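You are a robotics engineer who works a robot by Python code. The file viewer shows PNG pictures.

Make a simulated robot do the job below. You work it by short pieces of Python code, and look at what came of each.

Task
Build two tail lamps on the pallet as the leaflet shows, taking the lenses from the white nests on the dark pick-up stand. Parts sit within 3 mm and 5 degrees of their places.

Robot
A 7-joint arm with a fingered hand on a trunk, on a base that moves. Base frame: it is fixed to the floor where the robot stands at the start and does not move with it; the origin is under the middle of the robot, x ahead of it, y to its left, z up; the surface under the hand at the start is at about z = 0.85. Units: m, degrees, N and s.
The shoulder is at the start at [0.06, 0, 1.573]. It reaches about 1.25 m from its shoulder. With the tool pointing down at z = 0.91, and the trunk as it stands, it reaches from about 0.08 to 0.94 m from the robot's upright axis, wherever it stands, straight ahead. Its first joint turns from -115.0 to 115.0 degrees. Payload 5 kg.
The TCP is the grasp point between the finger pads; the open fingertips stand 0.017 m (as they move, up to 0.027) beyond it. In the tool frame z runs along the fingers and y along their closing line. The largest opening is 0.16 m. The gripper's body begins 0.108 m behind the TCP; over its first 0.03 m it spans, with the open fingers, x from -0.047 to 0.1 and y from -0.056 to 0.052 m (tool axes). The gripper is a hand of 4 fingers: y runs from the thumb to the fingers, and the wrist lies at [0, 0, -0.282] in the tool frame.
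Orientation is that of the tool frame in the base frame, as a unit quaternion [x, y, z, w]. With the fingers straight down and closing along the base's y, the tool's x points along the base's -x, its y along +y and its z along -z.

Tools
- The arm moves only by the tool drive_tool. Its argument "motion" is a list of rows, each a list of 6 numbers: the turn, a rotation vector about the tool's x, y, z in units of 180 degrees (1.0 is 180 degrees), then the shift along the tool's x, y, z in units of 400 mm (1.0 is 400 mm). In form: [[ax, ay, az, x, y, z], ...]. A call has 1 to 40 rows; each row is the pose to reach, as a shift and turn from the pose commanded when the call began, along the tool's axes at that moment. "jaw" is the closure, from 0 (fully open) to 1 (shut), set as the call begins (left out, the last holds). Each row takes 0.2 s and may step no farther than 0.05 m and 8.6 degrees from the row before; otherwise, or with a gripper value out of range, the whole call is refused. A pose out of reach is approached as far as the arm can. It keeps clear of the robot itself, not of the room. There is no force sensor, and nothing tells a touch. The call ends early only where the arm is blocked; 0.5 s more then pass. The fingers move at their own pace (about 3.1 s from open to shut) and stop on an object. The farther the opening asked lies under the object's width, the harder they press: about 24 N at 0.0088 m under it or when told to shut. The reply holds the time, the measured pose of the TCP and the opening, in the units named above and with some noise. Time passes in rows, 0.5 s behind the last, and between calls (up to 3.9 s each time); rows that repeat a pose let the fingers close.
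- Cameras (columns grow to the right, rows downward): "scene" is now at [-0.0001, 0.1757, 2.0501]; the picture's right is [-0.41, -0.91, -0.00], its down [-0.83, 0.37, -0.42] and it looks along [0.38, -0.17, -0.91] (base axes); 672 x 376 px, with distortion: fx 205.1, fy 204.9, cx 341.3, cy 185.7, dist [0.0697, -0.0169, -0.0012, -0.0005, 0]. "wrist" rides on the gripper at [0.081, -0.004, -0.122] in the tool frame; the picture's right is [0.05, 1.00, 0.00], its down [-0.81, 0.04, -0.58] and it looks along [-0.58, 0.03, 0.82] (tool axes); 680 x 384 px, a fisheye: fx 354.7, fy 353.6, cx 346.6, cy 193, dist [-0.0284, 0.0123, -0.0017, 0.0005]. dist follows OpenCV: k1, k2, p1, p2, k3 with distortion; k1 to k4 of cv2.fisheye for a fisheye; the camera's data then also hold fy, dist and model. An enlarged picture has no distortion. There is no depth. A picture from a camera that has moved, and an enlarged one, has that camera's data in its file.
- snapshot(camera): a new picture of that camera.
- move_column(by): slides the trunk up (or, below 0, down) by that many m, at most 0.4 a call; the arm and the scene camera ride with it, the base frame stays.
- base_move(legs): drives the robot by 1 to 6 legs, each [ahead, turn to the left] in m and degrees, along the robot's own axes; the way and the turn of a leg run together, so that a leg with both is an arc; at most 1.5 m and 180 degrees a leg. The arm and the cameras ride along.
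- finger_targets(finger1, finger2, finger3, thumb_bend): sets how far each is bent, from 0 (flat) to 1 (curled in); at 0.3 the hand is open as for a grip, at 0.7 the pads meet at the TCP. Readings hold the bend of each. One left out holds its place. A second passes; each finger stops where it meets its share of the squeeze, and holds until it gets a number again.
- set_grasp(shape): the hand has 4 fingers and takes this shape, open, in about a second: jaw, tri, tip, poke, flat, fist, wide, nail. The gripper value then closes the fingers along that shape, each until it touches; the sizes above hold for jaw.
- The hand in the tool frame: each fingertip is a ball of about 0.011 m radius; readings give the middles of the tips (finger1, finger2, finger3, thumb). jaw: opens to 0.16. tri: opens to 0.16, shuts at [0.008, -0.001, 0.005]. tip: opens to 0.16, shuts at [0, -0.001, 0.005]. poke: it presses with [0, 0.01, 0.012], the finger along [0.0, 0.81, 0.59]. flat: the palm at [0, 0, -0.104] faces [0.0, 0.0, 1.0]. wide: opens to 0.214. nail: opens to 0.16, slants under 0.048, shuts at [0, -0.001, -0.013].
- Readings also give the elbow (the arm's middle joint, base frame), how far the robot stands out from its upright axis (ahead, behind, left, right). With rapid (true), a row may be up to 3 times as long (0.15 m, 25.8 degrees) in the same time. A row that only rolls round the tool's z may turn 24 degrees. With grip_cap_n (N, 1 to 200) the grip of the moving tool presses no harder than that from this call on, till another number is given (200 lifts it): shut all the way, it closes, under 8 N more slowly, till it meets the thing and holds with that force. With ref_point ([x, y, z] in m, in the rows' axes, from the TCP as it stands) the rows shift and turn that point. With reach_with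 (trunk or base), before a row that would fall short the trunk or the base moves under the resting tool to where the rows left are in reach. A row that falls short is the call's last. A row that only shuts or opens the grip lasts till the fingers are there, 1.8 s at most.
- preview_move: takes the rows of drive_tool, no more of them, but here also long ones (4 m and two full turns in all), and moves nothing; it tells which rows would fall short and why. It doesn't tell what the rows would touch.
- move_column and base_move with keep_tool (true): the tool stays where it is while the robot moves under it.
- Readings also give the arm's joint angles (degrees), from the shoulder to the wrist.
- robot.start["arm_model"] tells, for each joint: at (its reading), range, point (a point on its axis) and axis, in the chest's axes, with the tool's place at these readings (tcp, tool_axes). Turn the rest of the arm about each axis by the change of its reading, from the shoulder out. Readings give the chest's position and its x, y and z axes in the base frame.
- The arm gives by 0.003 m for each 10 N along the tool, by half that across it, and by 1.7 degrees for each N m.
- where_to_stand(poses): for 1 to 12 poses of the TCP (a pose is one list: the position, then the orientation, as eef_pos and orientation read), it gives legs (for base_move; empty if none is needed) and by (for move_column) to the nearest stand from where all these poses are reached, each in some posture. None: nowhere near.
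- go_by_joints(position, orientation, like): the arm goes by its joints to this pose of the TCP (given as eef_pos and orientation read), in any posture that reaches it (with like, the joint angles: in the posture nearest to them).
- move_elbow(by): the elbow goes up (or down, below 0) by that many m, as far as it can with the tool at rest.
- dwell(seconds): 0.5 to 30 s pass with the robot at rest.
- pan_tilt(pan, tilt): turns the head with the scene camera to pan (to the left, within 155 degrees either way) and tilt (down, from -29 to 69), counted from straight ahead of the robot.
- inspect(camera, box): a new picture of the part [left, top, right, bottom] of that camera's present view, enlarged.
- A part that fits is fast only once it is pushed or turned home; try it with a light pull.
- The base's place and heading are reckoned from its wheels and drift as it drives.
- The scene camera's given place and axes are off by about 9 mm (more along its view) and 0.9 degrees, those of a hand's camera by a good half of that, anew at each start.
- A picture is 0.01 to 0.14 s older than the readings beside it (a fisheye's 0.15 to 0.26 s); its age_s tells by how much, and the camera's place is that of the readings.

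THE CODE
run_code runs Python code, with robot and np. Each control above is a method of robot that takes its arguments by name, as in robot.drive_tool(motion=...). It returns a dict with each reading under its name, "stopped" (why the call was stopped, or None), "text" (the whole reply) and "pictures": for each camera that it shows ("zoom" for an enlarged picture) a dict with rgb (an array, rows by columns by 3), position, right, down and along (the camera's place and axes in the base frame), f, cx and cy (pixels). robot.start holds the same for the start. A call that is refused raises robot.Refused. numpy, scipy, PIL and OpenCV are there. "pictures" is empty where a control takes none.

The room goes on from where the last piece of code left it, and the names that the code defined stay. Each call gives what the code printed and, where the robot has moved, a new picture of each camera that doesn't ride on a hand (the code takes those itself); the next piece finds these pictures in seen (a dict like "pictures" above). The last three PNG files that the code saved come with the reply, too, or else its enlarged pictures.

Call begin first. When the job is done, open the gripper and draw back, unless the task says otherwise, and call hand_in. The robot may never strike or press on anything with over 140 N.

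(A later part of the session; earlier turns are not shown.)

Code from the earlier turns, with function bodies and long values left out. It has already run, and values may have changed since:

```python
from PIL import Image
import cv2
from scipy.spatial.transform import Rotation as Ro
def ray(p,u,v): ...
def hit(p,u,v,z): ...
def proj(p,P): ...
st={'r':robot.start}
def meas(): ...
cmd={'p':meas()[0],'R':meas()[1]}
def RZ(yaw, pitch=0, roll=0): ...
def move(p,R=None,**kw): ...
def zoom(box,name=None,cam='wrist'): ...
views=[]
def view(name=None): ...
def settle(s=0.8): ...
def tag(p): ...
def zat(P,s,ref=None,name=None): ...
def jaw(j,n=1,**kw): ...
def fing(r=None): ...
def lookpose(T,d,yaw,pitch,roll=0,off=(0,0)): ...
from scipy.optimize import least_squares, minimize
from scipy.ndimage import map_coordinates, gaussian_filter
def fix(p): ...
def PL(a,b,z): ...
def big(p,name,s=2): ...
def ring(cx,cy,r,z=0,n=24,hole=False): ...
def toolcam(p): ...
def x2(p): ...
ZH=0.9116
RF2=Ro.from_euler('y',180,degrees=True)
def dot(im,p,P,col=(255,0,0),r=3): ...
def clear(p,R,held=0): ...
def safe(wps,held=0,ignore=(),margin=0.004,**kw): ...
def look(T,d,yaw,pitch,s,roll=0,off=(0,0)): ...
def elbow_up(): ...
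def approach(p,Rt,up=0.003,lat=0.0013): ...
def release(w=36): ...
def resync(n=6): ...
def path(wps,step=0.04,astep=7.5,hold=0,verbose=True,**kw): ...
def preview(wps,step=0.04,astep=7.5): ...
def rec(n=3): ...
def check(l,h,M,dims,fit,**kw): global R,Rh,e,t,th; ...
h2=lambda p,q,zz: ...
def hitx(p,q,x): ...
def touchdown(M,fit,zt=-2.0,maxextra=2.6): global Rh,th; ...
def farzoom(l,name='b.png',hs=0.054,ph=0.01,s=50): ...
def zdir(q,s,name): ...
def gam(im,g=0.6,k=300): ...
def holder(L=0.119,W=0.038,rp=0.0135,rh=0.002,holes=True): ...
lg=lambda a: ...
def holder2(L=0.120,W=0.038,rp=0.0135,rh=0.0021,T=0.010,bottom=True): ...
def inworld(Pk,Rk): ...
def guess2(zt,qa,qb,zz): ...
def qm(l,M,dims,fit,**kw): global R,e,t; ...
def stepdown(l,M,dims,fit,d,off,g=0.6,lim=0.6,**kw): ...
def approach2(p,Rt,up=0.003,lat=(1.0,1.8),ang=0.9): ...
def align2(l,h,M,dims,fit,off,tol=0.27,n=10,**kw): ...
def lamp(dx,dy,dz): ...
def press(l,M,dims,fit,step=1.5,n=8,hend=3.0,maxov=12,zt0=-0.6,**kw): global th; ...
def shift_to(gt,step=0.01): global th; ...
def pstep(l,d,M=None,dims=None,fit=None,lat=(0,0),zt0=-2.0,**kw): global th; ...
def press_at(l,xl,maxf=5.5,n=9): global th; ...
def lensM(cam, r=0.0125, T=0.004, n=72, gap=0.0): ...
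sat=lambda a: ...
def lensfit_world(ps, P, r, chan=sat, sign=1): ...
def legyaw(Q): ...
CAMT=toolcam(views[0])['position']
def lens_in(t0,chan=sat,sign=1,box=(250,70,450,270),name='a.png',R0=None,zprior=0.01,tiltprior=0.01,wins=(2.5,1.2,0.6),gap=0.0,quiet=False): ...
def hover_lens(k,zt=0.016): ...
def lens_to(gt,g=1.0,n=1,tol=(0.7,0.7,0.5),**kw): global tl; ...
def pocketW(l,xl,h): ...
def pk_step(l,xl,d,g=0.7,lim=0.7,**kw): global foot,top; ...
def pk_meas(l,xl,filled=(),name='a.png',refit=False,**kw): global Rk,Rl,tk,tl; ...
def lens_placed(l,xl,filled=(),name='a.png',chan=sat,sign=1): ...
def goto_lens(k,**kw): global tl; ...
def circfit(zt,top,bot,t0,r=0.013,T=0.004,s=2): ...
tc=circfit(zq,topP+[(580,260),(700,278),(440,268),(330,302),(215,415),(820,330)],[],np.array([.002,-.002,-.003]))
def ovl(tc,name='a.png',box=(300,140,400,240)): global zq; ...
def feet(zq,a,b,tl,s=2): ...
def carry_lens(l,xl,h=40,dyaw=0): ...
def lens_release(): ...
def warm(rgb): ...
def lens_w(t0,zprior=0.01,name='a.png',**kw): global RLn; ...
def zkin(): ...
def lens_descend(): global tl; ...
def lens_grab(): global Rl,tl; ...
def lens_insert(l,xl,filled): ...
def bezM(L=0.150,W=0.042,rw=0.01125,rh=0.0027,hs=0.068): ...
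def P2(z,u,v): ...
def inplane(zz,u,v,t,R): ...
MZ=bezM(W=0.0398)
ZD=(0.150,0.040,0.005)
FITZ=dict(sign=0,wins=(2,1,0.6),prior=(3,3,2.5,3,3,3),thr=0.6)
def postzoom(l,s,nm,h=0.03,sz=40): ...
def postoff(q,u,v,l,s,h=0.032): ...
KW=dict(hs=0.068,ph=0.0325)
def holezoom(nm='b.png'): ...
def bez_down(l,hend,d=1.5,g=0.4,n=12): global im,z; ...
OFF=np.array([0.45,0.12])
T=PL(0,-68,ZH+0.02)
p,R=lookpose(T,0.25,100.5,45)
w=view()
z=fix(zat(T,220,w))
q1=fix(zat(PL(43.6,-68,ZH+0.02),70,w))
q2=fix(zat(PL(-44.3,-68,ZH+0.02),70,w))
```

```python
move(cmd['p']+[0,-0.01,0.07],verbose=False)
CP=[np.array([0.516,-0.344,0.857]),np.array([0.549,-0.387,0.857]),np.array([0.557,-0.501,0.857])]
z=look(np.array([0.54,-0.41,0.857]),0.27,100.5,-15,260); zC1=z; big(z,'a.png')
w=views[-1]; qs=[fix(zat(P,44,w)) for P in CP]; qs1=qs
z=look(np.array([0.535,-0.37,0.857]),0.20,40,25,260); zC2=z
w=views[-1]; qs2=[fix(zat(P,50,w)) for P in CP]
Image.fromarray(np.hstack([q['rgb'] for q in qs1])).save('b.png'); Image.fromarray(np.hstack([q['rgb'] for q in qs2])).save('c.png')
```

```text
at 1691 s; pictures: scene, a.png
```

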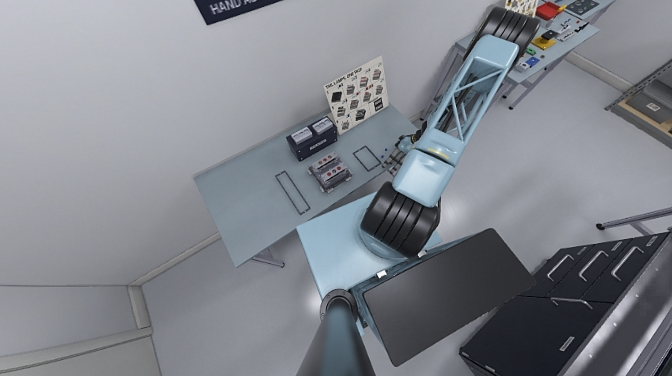

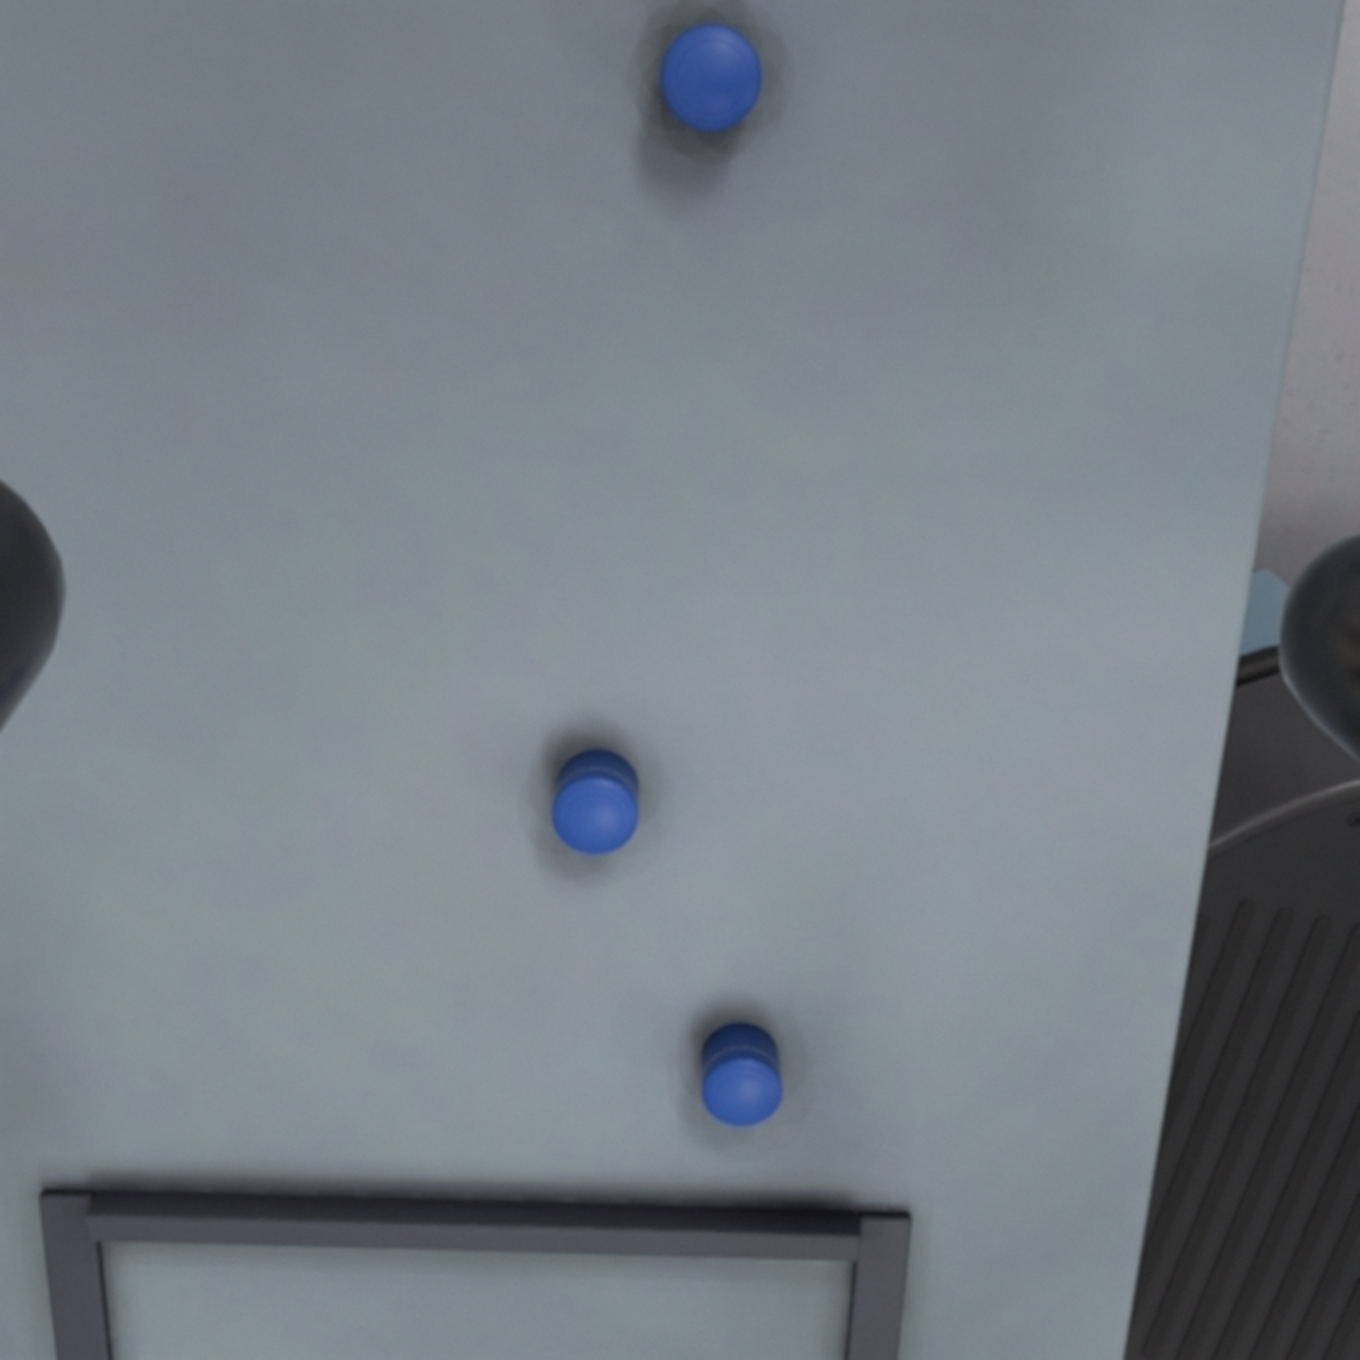

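```python
Image.fromarray(np.vstack([np.hstack([q['rgb'] for q in qs1[:2]]),np.hstack([q['rgb'] for q in qs2[:2]])])).save('b.png')
```

```text
at 1691 s; pictures: b.png
```

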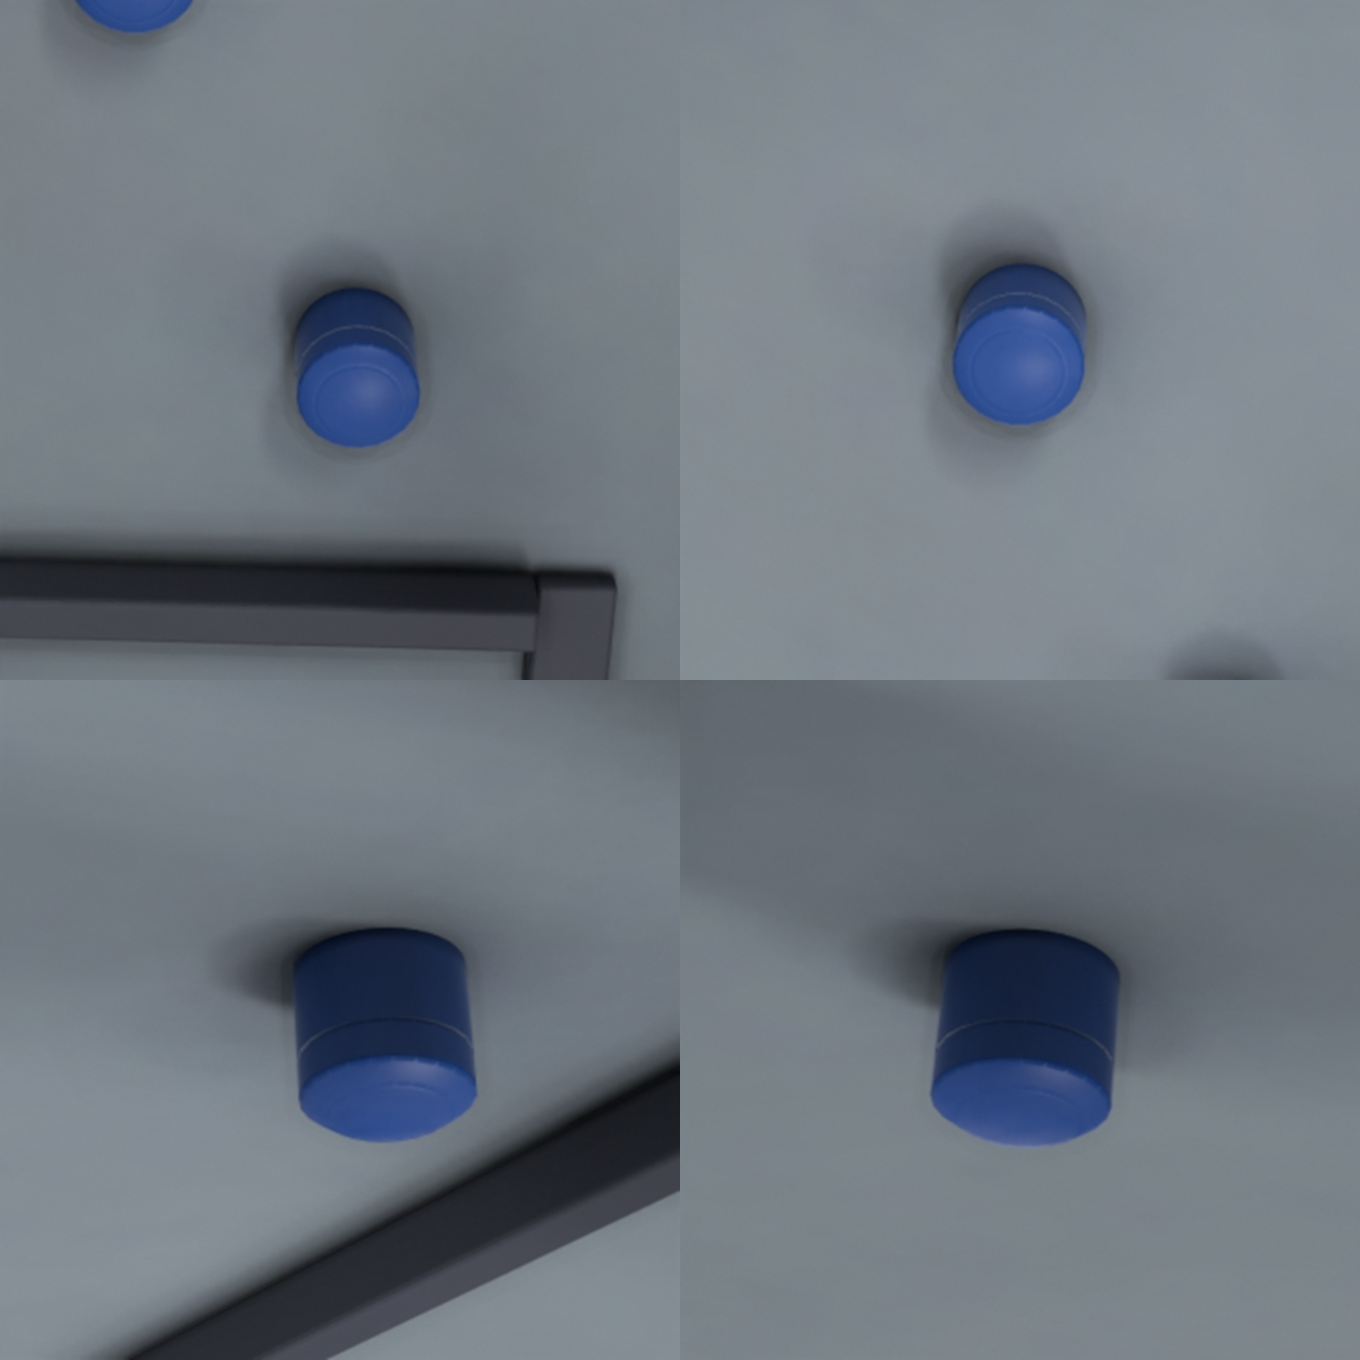

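```python
def blue(rgb):
    f=rgb.astype(np.float32); return (f[...,2]-f[...,0])/(f[...,2]+f[...,0]+20)*200
def capcontour(p,near=None):
    b=gaussian_filter(blue(p['rgb']),1.0); m=(b>45).astype(np.uint8)
    n,lab,stt,cen=cv2.connectedComponentsWithStats(m)
    c=np.array(m.shape[::-1])/2 if near is None else near
    k=min([i for i in range(1,n) if stt[i,4]>150],key=lambda i:np.linalg.norm(cen[i]-c))
    C=max(cv2.findContours((lab==k).astype(np.uint8),cv2.RETR_EXTERNAL,cv2.CHAIN_APPROX_NONE)[0],key=len)[:,0].astype(float)
    return C
def capshape(r,H,dome=0.0012):
    return np.vstack([ring(0,0,r,0,72)[:,:3],ring(0,0,r,H,72)[:,:3],ring(0,0,r*0.7,H+dome*0.65,36)[:,:3],ring(0,0,r*0.35,H+dome*0.93,12)[:,:3],[[0,0,H+dome]]])
def sdist(C,uv):
    h=cv2.convexHull(uv.astype(np.float32))[:,0].astype(float); d=np.roll(h,-1,0)-h; L=np.linalg.norm(d,axis=1); k=L>1e-6; h,d,L=h[k],d[k],L[k]
    n=np.stack([d[:,1],-d[:,0]],1)/L[:,None]; 
    if ((h.mean(0)-h[0])@n[0])>0: n=-n
    return (C@n.T-(h*n).sum(1)).max(1)
for i in range(2):
    Cs=[capcontour(q)[::3] for q in(qs1[i],qs2[i])]
    def res(x): return np.concatenate([sdist(C,proj(q,capshape(x[3],x[4],x[5])+x[:3]+(x[6:9] if j else 0)))+0.5 for j,(C,q) in enumerate(zip(Cs,(qs1[i],qs2[i])))]+[x[6:9]/0.0003])
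    o=least_squares(res,np.r_[CP[i][:2],0.851,0.007,0.011,0.001,0,0,0],x_scale=1e-3,diff_step=1e-5); print(o.x.round(5).tolist(),np.std(o.fun).round(2))
q=qs2[0]
X=o.x
for nm,(u,v) in dict(seam=(1020-680,1020-680),toprim=(1020-680,1060-680),bot=(1020-680,929-680)).items():
    q=qs2[1]; d=ray(q,u,v); c=np.array(q['position']); X0=X[:3]+X[6:9]; s=(np.linalg.norm((X0-c)[:2])-X[3])/np.linalg.norm(d[:2]); print(nm,(c+d*s-X0)[2]*1000)
```

```text
[0.51444, -0.3423, 0.84574, 0.00549, 0.01931, 1.32311, -0.00082, 0.00028, -0.00054] 18.97
[0.5499, -0.38806, 0.85115, 0.00677, 0.0118, 0.00182, 6e-05, 0.0015, -0.00031] 1.91
seam 8.176294874745693
toprim 11.610310570961513
bot 0.13540623364016735
at 1691 s; pictures: none, as the robot has not moved
```

```python
def capedges(p,near=None,lev=None):
    rgb=cv2.GaussianBlur(p['rgb'].astype(np.float32),(0,0),1.0); b=blue(rgb); m=(b>50).astype(np.uint8)
    m=cv2.morphologyEx(m,cv2.MORPH_CLOSE,np.ones((7,7),np.uint8))
    n,lab,stt,cen=cv2.connectedComponentsWithStats(m)
    c=np.array(m.shape[::-1])/2 if near is None else near
    k=min([i for i in range(1,n) if stt[i,4]>300],key=lambda i:np.linalg.norm(cen[i]-c))
    C=max(cv2.findContours((lab==k).astype(np.uint8),cv2.RETR_EXTERNAL,cv2.CHAIN_APPROX_NONE)[0],key=len)[:,0].astype(float)
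    T=np.roll(C,-5,0)-np.roll(C,5,0); T/=np.linalg.norm(T,axis=1)[:,None]+1e-9; N=np.stack([T[:,1],-T[:,0]],1)
    if ((C-C.mean(0))*N).sum()<0: N=-N
    C,N=C[::3],N[::3]; s=np.linspace(-6,6,25)
    S=np.stack([map_coordinates(rgb[...,i],[C[:,1:2]+N[:,1:2]*s,C[:,0:1]+N[:,0:1]*s],order=1,mode='nearest') for i in range(3)],-1)
    a,o=S[:,:3].mean(1),S[:,-3:].mean(1); d=o-a; al=((S-a[:,None])*d[:,None]).sum(-1)/((d*d).sum(-1)[:,None]+1e-6)
    off=6-np.clip(al,0,1).sum(1)*0.5+0.25
    return C+N*off[:,None],o
def capshape(r,H,dome=0.0013):
    rs=np.array([0.85,0.66,0.4,0.15])
    return np.vstack([ring(0,0,r-0.0003,0,60)[:,:3],ring(0,0,r,0.0003,60)[:,:3],ring(0,0,r,H-0.0003,60)[:,:3],ring(0,0,r-0.0003,H,60)[:,:3]]+[ring(0,0,r*f,H+dome*(1-f*f),30)[:,:3] for f in rs])
for i in range(2):
    Q=(qs1[i],qs2[i]); Cs=[capedges(q)[0] for q in Q]
    def res(x):
        x=x/1000; return np.concatenate([sdist(C,proj(q,capshape(x[3],x[4],x[5])+CP[i]+x[:3]+(x[6:9] if j else 0))) for j,(C,q) in enumerate(zip(Cs,Q))]+[x[6:9]/0.0005])
    def jac(x): r=res(x); return np.stack([(res(x+0.02*np.eye(len(x))[k])-r)/0.02 for k in range(len(x))],1)
    o=least_squares(res,np.r_[0,0,-6,7,11.8,1.3,0,0,0],jac=jac); print((CP[i]+o.x[:3]/1000).round(4),o.x[3:].round(2),np.std(o.fun).round(2))
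```

```text
[ 0.5145 -0.3423  0.8505] [ 6.8  12.41  1.92  0.19  1.58  0.08] 1.6
[ 0.5499 -0.3879  0.8505] [ 6.82 12.35 -6.17  0.3   1.5  -0.07] 1.78
at 1691 s; pictures: none, as the robot has not moved
```

```python
CR,CH,CDm=0.0069,0.012,0.0014
def cap_in(t0,zp=2.0,tp_=0.01,R0=None,name='a.png',sz=64,quiet=False):
    # t: centre of the cap's top rim in the tool frame
    R0=RF2 if R0 is None else R0; S=capshape(CR,CH,CDm)-[0,0,CH]
    u,v=proj(toolcam(views[0]),np.array(t0)+[0,0,0.006])[0]; q=toolcam(fix(tag(zoom([u-sz/2,v-sz/2,u+sz/2,v+sz/2]))))
    C,out=capedges(q)
    tips=np.array(st['r']['fingertips']); D=np.array([ray(q,*c) for c in C]); keep=np.ones(len(C),bool)
    for Cc,r in((tips[1],0.0122),(tips[3],0.0135)):
        for o_ in(0,0.008):
            c=Cc+[0,np.sign(Cc[1])*o_,0]-CAMT; s=D@c; keep&=np.sqrt(np.maximum(c@c-s*s,0))>r
    C=C[keep]; pr=np.array([6,6,zp,tp_,tp_])
    def pose(x): return np.array(t0)+x[:3]/1000,Ro.from_rotvec(np.radians([x[3],x[4],0]))*R0
    ppm=q['f']/np.linalg.norm(np.array(t0)-CAMT)/1000
    def res(x):
        t,R=pose(x); d=sdist(C,proj(q,R.apply(S)+t))/ppm/0.08; return np.r_[np.sign(d)*1.5*np.sqrt(np.log1p((d/1.5)**2))*0.35,x/pr]
    def jac(x): r=res(x); return np.stack([(res(x+min(0.01,pr[k]/10)*np.eye(5)[k])-r)/min(0.01,pr[k]/10) for k in range(5)],1)
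    x=np.zeros(5); c0=proj(q,np.array(t0)+[0,0,0.006])[0]; P=hit(q,*((C.max(0)+C.min(0))/2),t0[2]+0.0055); x[:2]=(P[:2]-np.array(t0)[:2])*1000
    o=least_squares(res,x,jac=jac); t,R=pose(o.x); d=sdist(C,proj(q,R.apply(S)+t))/ppm
    if not quiet: print('cap in tool',(t*1000).round(2),np.degrees((R*RF2.inv()).as_rotvec()).round(1),'n',len(C),'med %.3f mean %.3f'%(np.median(np.abs(d)),d.mean()))
    if name:
        im=gam(x2(q),0.75,320)
        for h in(0,-0.004,-CH): dot(im,q,R.apply(ring(0,0,CR,h,36)[:,:3])+t,(255,255,0),2)
        for c in C: cv2.circle(im,(int(c[0]*2+.5),int(c[1]*2+.5)),1,(255,0,0),-1)
        Image.fromarray(im).save(name)
    return t,R
def goto_cap(P,yaw=100.55,w=24):
    global tc
    Rt=RZ(yaw); p=np.array([P[0],P[1],0.8625])-Rt.apply([0,-0.0016,0.018])
    move([cmd['p'][0],cmd['p'][1],max(cmd['p'][2],0.99)],verbose=False)
    safe([([p[0],p[1],0.99],Rt)],jaw=1-w/160,grip_cap_n=5); safe([(p+[0,0,0.02],Rt)],step=0.03); settle(1); safe([(p,Rt)],step=0.01); settle(0.7); fing(); print(st['r']['joint angles'])
    tc,_=cap_in(np.array([0,-0.0016,0.018]),zp=4)
CAPS=[np.array([0.5145,-0.3432]),np.array([0.5499,-0.3885]),np.array([0.557,-0.501])]
goto_cap(CAPS[0])
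```

```text
1698.5 nail w 0.0238 bend [0.01, 0.7, 0.01, 0.54] tips [[30.5, 124.9, -15.1], [-0.3, 21.7, -11.5], [-29.7, 125.0, -15.0], [-0.2, -24.4, -13.4]]
[31.9, 66.0, -6.0, 107.9, -138.4, -8.5, -85.9]
cap in tool [ 0.97 -1.61 16.47] [0. 0. 0.] n 248 med 0.027 mean -0.134
at 1699 s; pictures: scene, a.png
```

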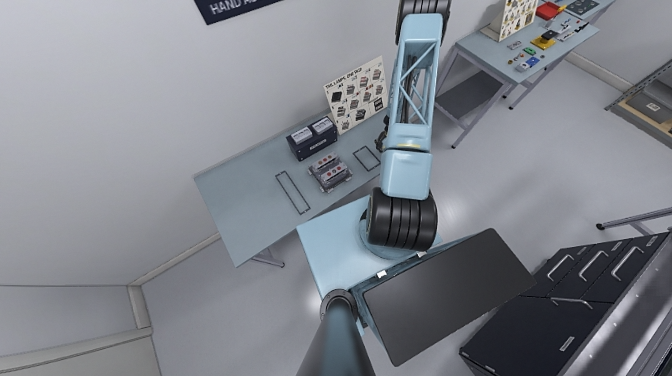

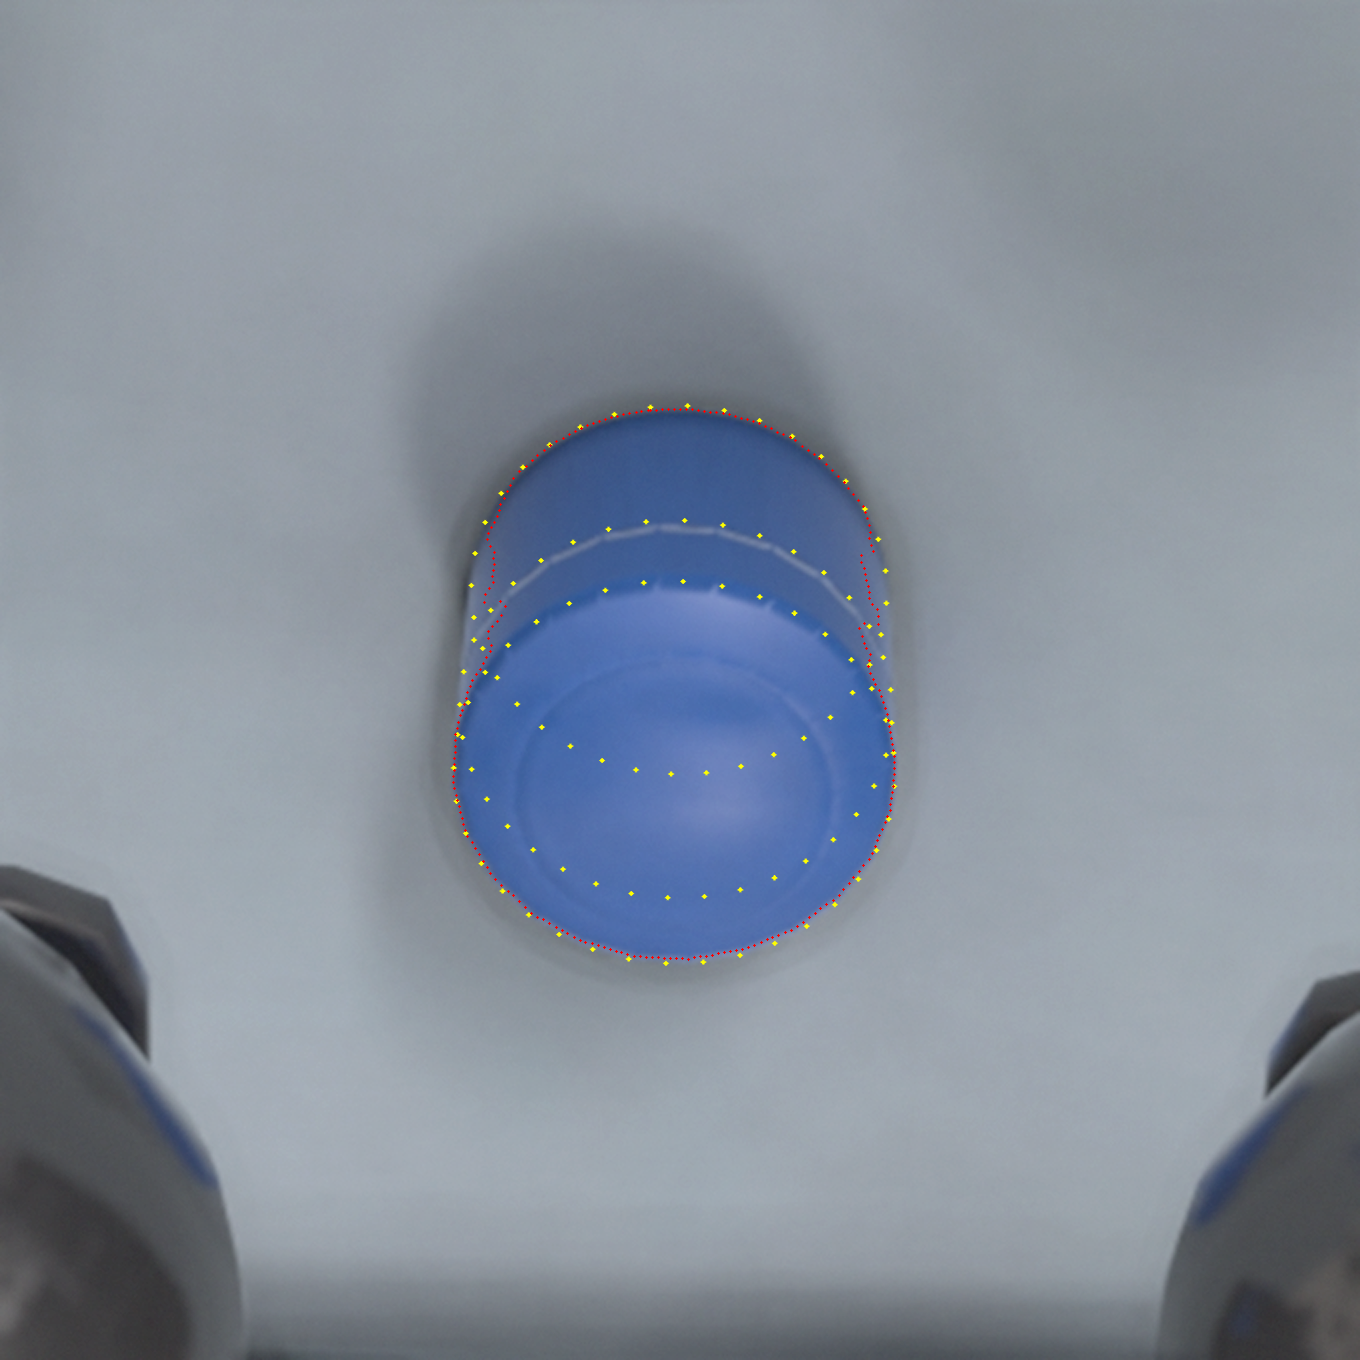

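```python
def cap_descend(zg=-3.5,yg=-1.7):
    global tc
    for k,(gt,tol) in enumerate((([0,yg,4],9),([0,yg,zg],0.6),([0,yg,zg],0.7),([0,yg,zg],0.8),([0,yg,zg],0.9))):
        d=tc-np.array(gt)/1000; p=cmd['p']+cmd['R'].apply(d)
        if d[2]<0.002:
            if np.abs(d*[1,0.7,1]).max()*1000<tol: break
            p=cmd['p']+cmd['R'].apply(d*0.7); move(p+[0,0,0.003],verbose=False)
        move(p,step=0.006,verbose=False); settle(0.6)
        tc,_=cap_in(np.array(gt)/1000,zp=0.7)
    print(cmd['p'],meas()[0])
cap_descend()
```

```text
cap in tool [-0.35 -2.42  4.2 ] [-0.  0.  0.] n 265 med 0.028 mean -0.148
cap in tool [-0.41 -2.26 -3.67] [-0.  0.  0.] n 279 med 0.030 mean -0.170
[ 0.5137 -0.344   0.8603] [ 0.5116 -0.3418  0.8592]
at 1702 s; pictures: scene, a.png
```

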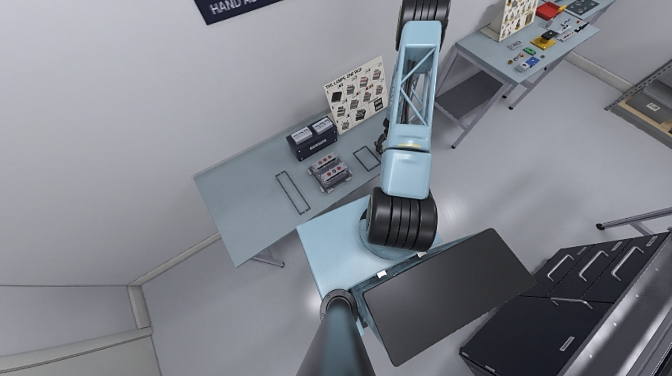

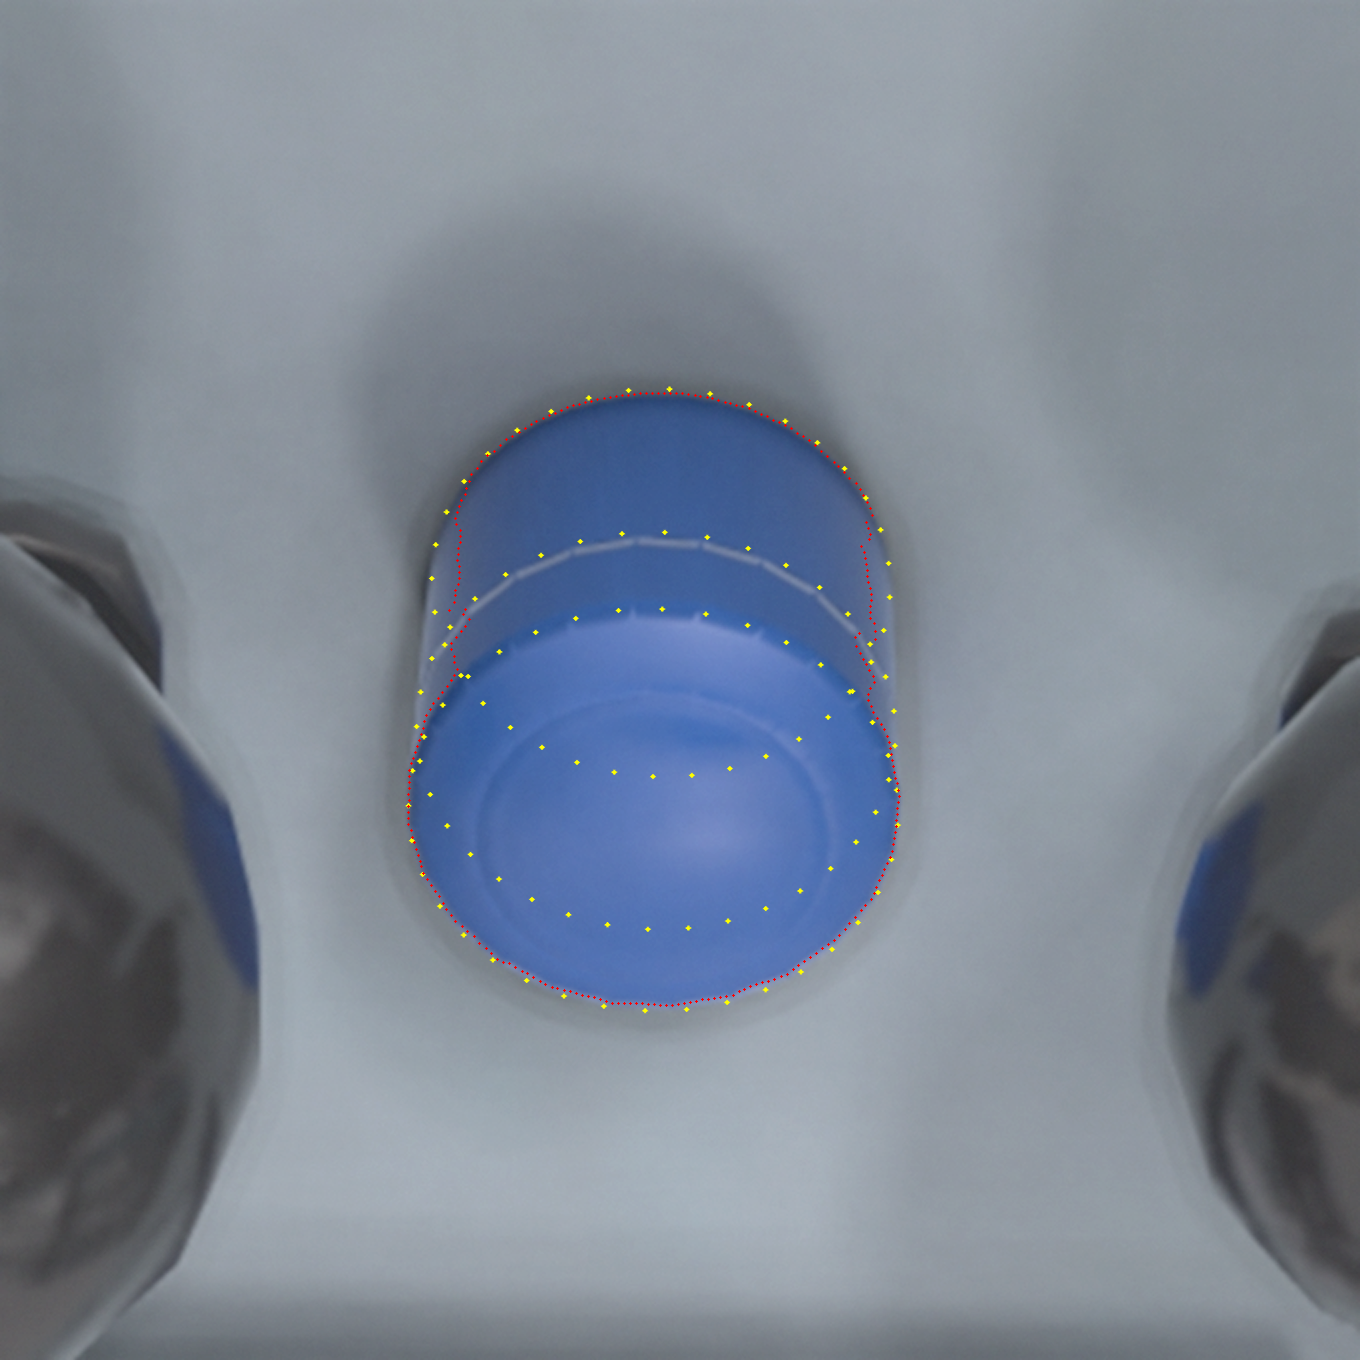

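```python
jaw(1,3,grip_cap_n=1.5); settle(1.5); fing()
t1,R1=cap_in(tc,zp=0.4,tp_=4,name='b.png')
move(cmd['p']+[0,0,0.005],step=0.0015,verbose=False); settle(1.5); fing()
t2,R2=cap_in(t1,zp=0.7,tp_=4)
```

```text
1705.0 nail w 0.0056 bend [0.03, 0.74, 0.03, 0.58] tips [[30.2, 121.6, -11.8], [0.1, 12.4, -12.1], [-29.8, 121.8, -12.1], [-0.2, -17.5, -13.8]]
cap in tool [-1.03 -2.4  -3.81] [-2.2  0.6  0. ] n 147 med 0.042 mean -0.146
1707.7 nail w 0.0056 bend [0.03, 0.74, 0.03, 0.58] tips [[30.2, 121.6, -11.8], [0.1, 12.4, -12.1], [-29.8, 121.8, -12.1], [-0.2, -17.5, -13.8]]
cap in tool [-0.8  -2.67 -4.13] [-3.7  0.6  0. ] n 143 med 0.026 mean -0.114
at 1708 s; pictures: scene, b.png, a.png
```

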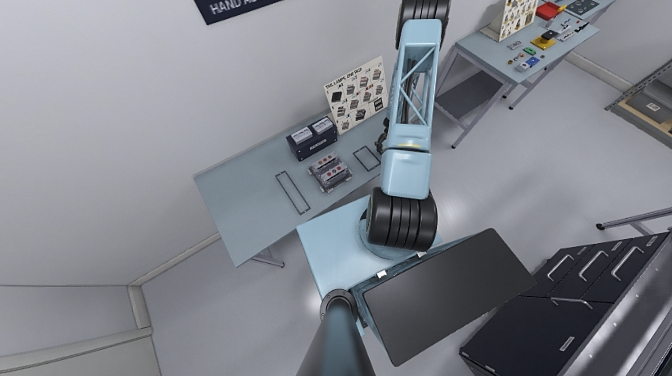

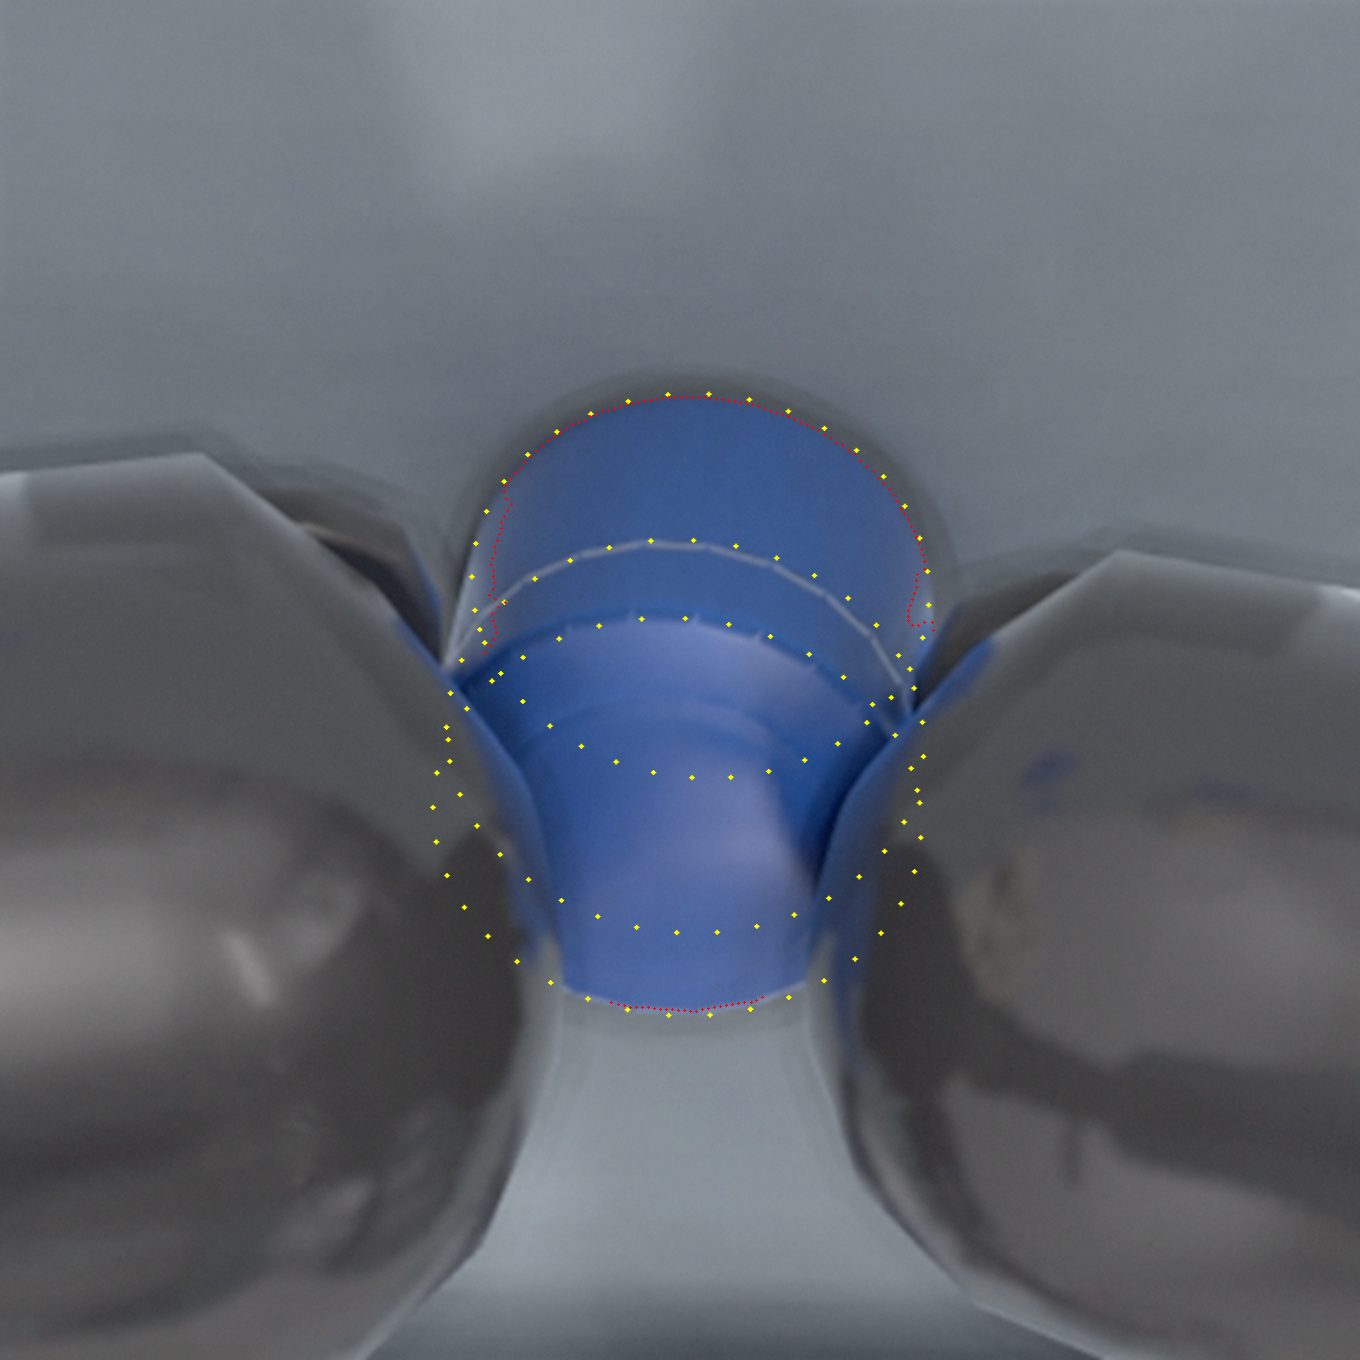

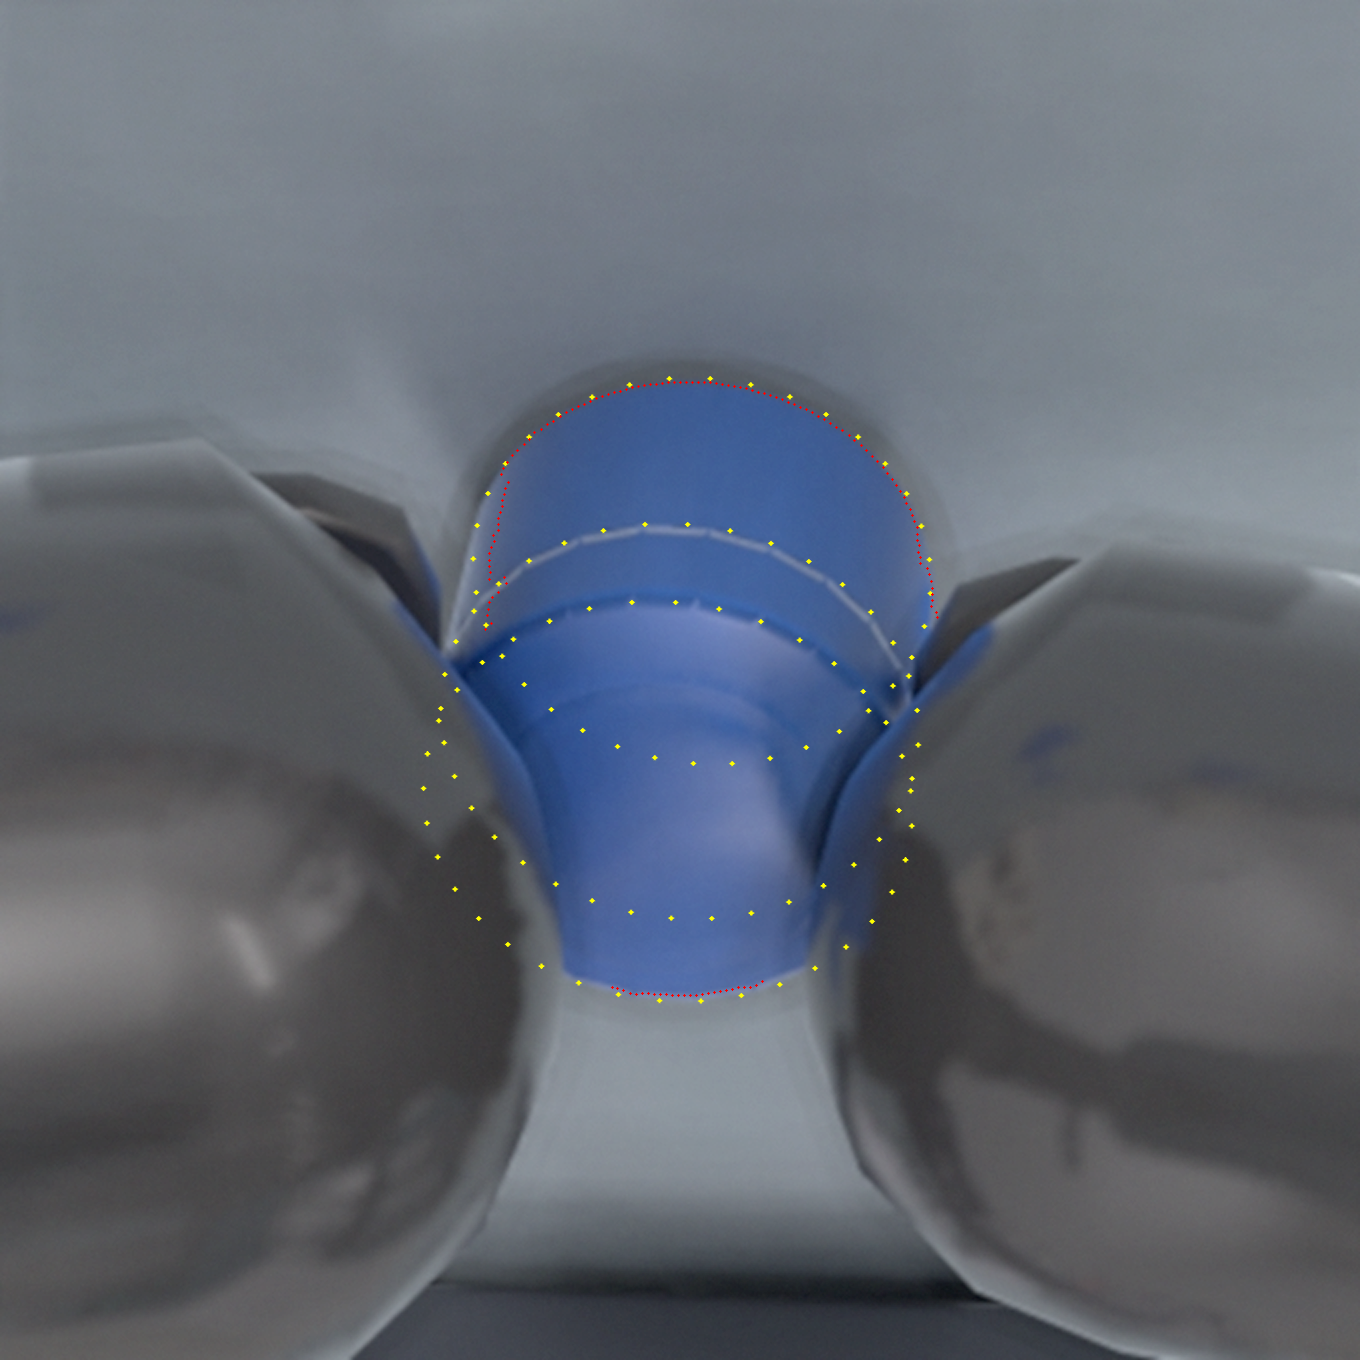

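```python
SEAM=0.0036
def cap_in(t0,zp=2.0,tp_=0.01,R0=None,name='a.png',sz=64,quiet=False,recentre=True):
    R0=RF2 if R0 is None else R0; S=capshape(CR,CH,CDm)-[0,0,CH]; t0=np.array(t0,float)
    u,v=proj(toolcam(views[0]),t0+[0,0,0.006])[0]; q=toolcam(fix(tag(zoom([u-sz/2,v-sz/2,u+sz/2,v+sz/2]))))
    C,out=capedges(q)
    tips=np.array(st['r']['fingertips'])
    def free(C):
        D=np.array([ray(q,*c) for c in C]); keep=np.ones(len(C),bool)
        for Cc,r in((tips[1],0.0122),(tips[3],0.0135)):
            for o_ in(0,0.008):
                c=Cc+[0,np.sign(Cc[1])*o_,0]-CAMT; s=D@c; keep&=np.sqrt(np.maximum(c@c-s*s,0))>r
        return keep
    C=C[free(C)]; pr=np.array([6,6,zp,tp_,tp_]); SP=np.zeros((0,2)); SN=SP; SA=np.zeros((0,3))
    def pose(x): return t0+x[:3]/1000,Ro.from_rotvec(np.radians([x[3],x[4],0]))*R0
    ppm=q['f']/np.linalg.norm(t0-CAMT)/1000
    rob=lambda d:np.sign(d)*1.5*np.sqrt(np.log1p((d/1.5)**2))
    def res(x):
        t,R=pose(x); d=sdist(C,proj(q,R.apply(S)+t))/ppm/0.08
        s=((proj(q,R.apply(SA)+t)-SP)*SN).sum(1)/ppm/0.08 if len(SA) else []
        return np.r_[rob(d)*0.35,rob(np.array(s))*0.5,x/pr]
    def jac(x): r=res(x); return np.stack([(res(x+min(0.01,pr[k]/10)*np.eye(5)[k])-r)/min(0.01,pr[k]/10) for k in range(5)],1)
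    x=np.zeros(5)
    if recentre: P=hit(q,*((C.max(0)+C.min(0))/2),t0[2]+0.0055); x[:2]=(P[:2]-t0[:2])*1000
    x=least_squares(res,x,jac=jac).x
    g=gaussian_filter(q['rgb'][...,0].astype(float),1.0); g=g-gaussian_filter(g,4)
    for win in(0.9,0.4):
        t,R=pose(x); a=np.radians(np.linspace(-68,68,45)); A=np.stack([-np.cos(a)*(CR-0.00005),np.sin(a)*(CR-0.00005),0*a-SEAM],1); T=np.stack([np.sin(a),np.cos(a),0*a],1)
        uv=proj(q,R.apply(A)+t); tv=proj(q,R.apply(A+T*1e-4)+t)-uv; tv/=np.linalg.norm(tv,axis=1)[:,None]; nv=np.stack([-tv[:,1],tv[:,0]],1); s=np.linspace(-1,1,61)*win*ppm
        G=sum(map_coordinates(g,[uv[:,1:2]+nv[:,1:2]*s+k*tv[:,1:2],uv[:,0:1]+nv[:,0:1]*s+k*tv[:,0:1]],order=1) for k in(-2,0,2))/3
        j=G.argmax(1); ok=(j>0)&(j<60)&(G.max(1)>2.0)&free(uv); SP=(uv+nv*s[j][:,None])[ok]; SN=nv[ok]; SA=A[ok]
        x=least_squares(res,x,jac=jac).x
    t,R=pose(x); d=sdist(C,proj(q,R.apply(S)+t))/ppm
    if not quiet: print('cap in tool',(t*1000).round(2),np.degrees((R*RF2.inv()).as_rotvec()).round(1),'bottom',((t+R.apply([0,0,-CH]))*1000).round(2),'n',len(C),len(SP),'med %.3f'%np.median(np.abs(d)))
    if name:
        im=gam(x2(q),0.75,320)
        for h in(0,-SEAM,-CH): dot(im,q,R.apply(ring(0,0,CR,h,36)[:,:3])+t,(255,255,0),2)
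        for c in np.vstack([C,SP]): cv2.circle(im,(int(c[0]*2+.5),int(c[1]*2+.5)),1,(255,0,0),-1)
        Image.fromarray(im).save(name)
    return t,R
tc=np.array([-1.0,-2.6,-3.7])/1000
for i in range(2): t2,R2=cap_in(tc,zp=0.4,tp_=6,name=None)
move(cmd['p']+[0,0,0.02],step=0.004,verbose=False); settle(2); fing()
for i in range(2): t2,R2=cap_in(tc,zp=0.4,tp_=6)
```

```text
cap in tool [-0.76 -2.78 -4.05] [-4.3 -0.   0. ] bottom [-0.77 -1.87  7.92] n 146 40 med 0.034
cap in tool [-0.76 -2.78 -4.06] [-4.3 -0.1  0. ] bottom [-0.77 -1.87  7.91] n 144 40 med 0.034
1711.1 nail w 0.0056 bend [0.03, 0.74, 0.03, 0.58] tips [[30.2, 121.6, -11.8], [0.1, 12.4, -12.1], [-29.8, 121.8, -12.1], [-0.2, -17.5, -13.8]]
cap in tool [-0.7  -2.77 -4.16] [-4.2 -0.1  0. ] bottom [-0.72 -1.89  7.81] n 154 41 med 0.045
cap in tool [-0.71 -2.77 -4.15] [-4.2 -0.1  0. ] bottom [-0.72 -1.9   7.82] n 154 41 med 0.043
at 1711 s; pictures: scene, a.png
```

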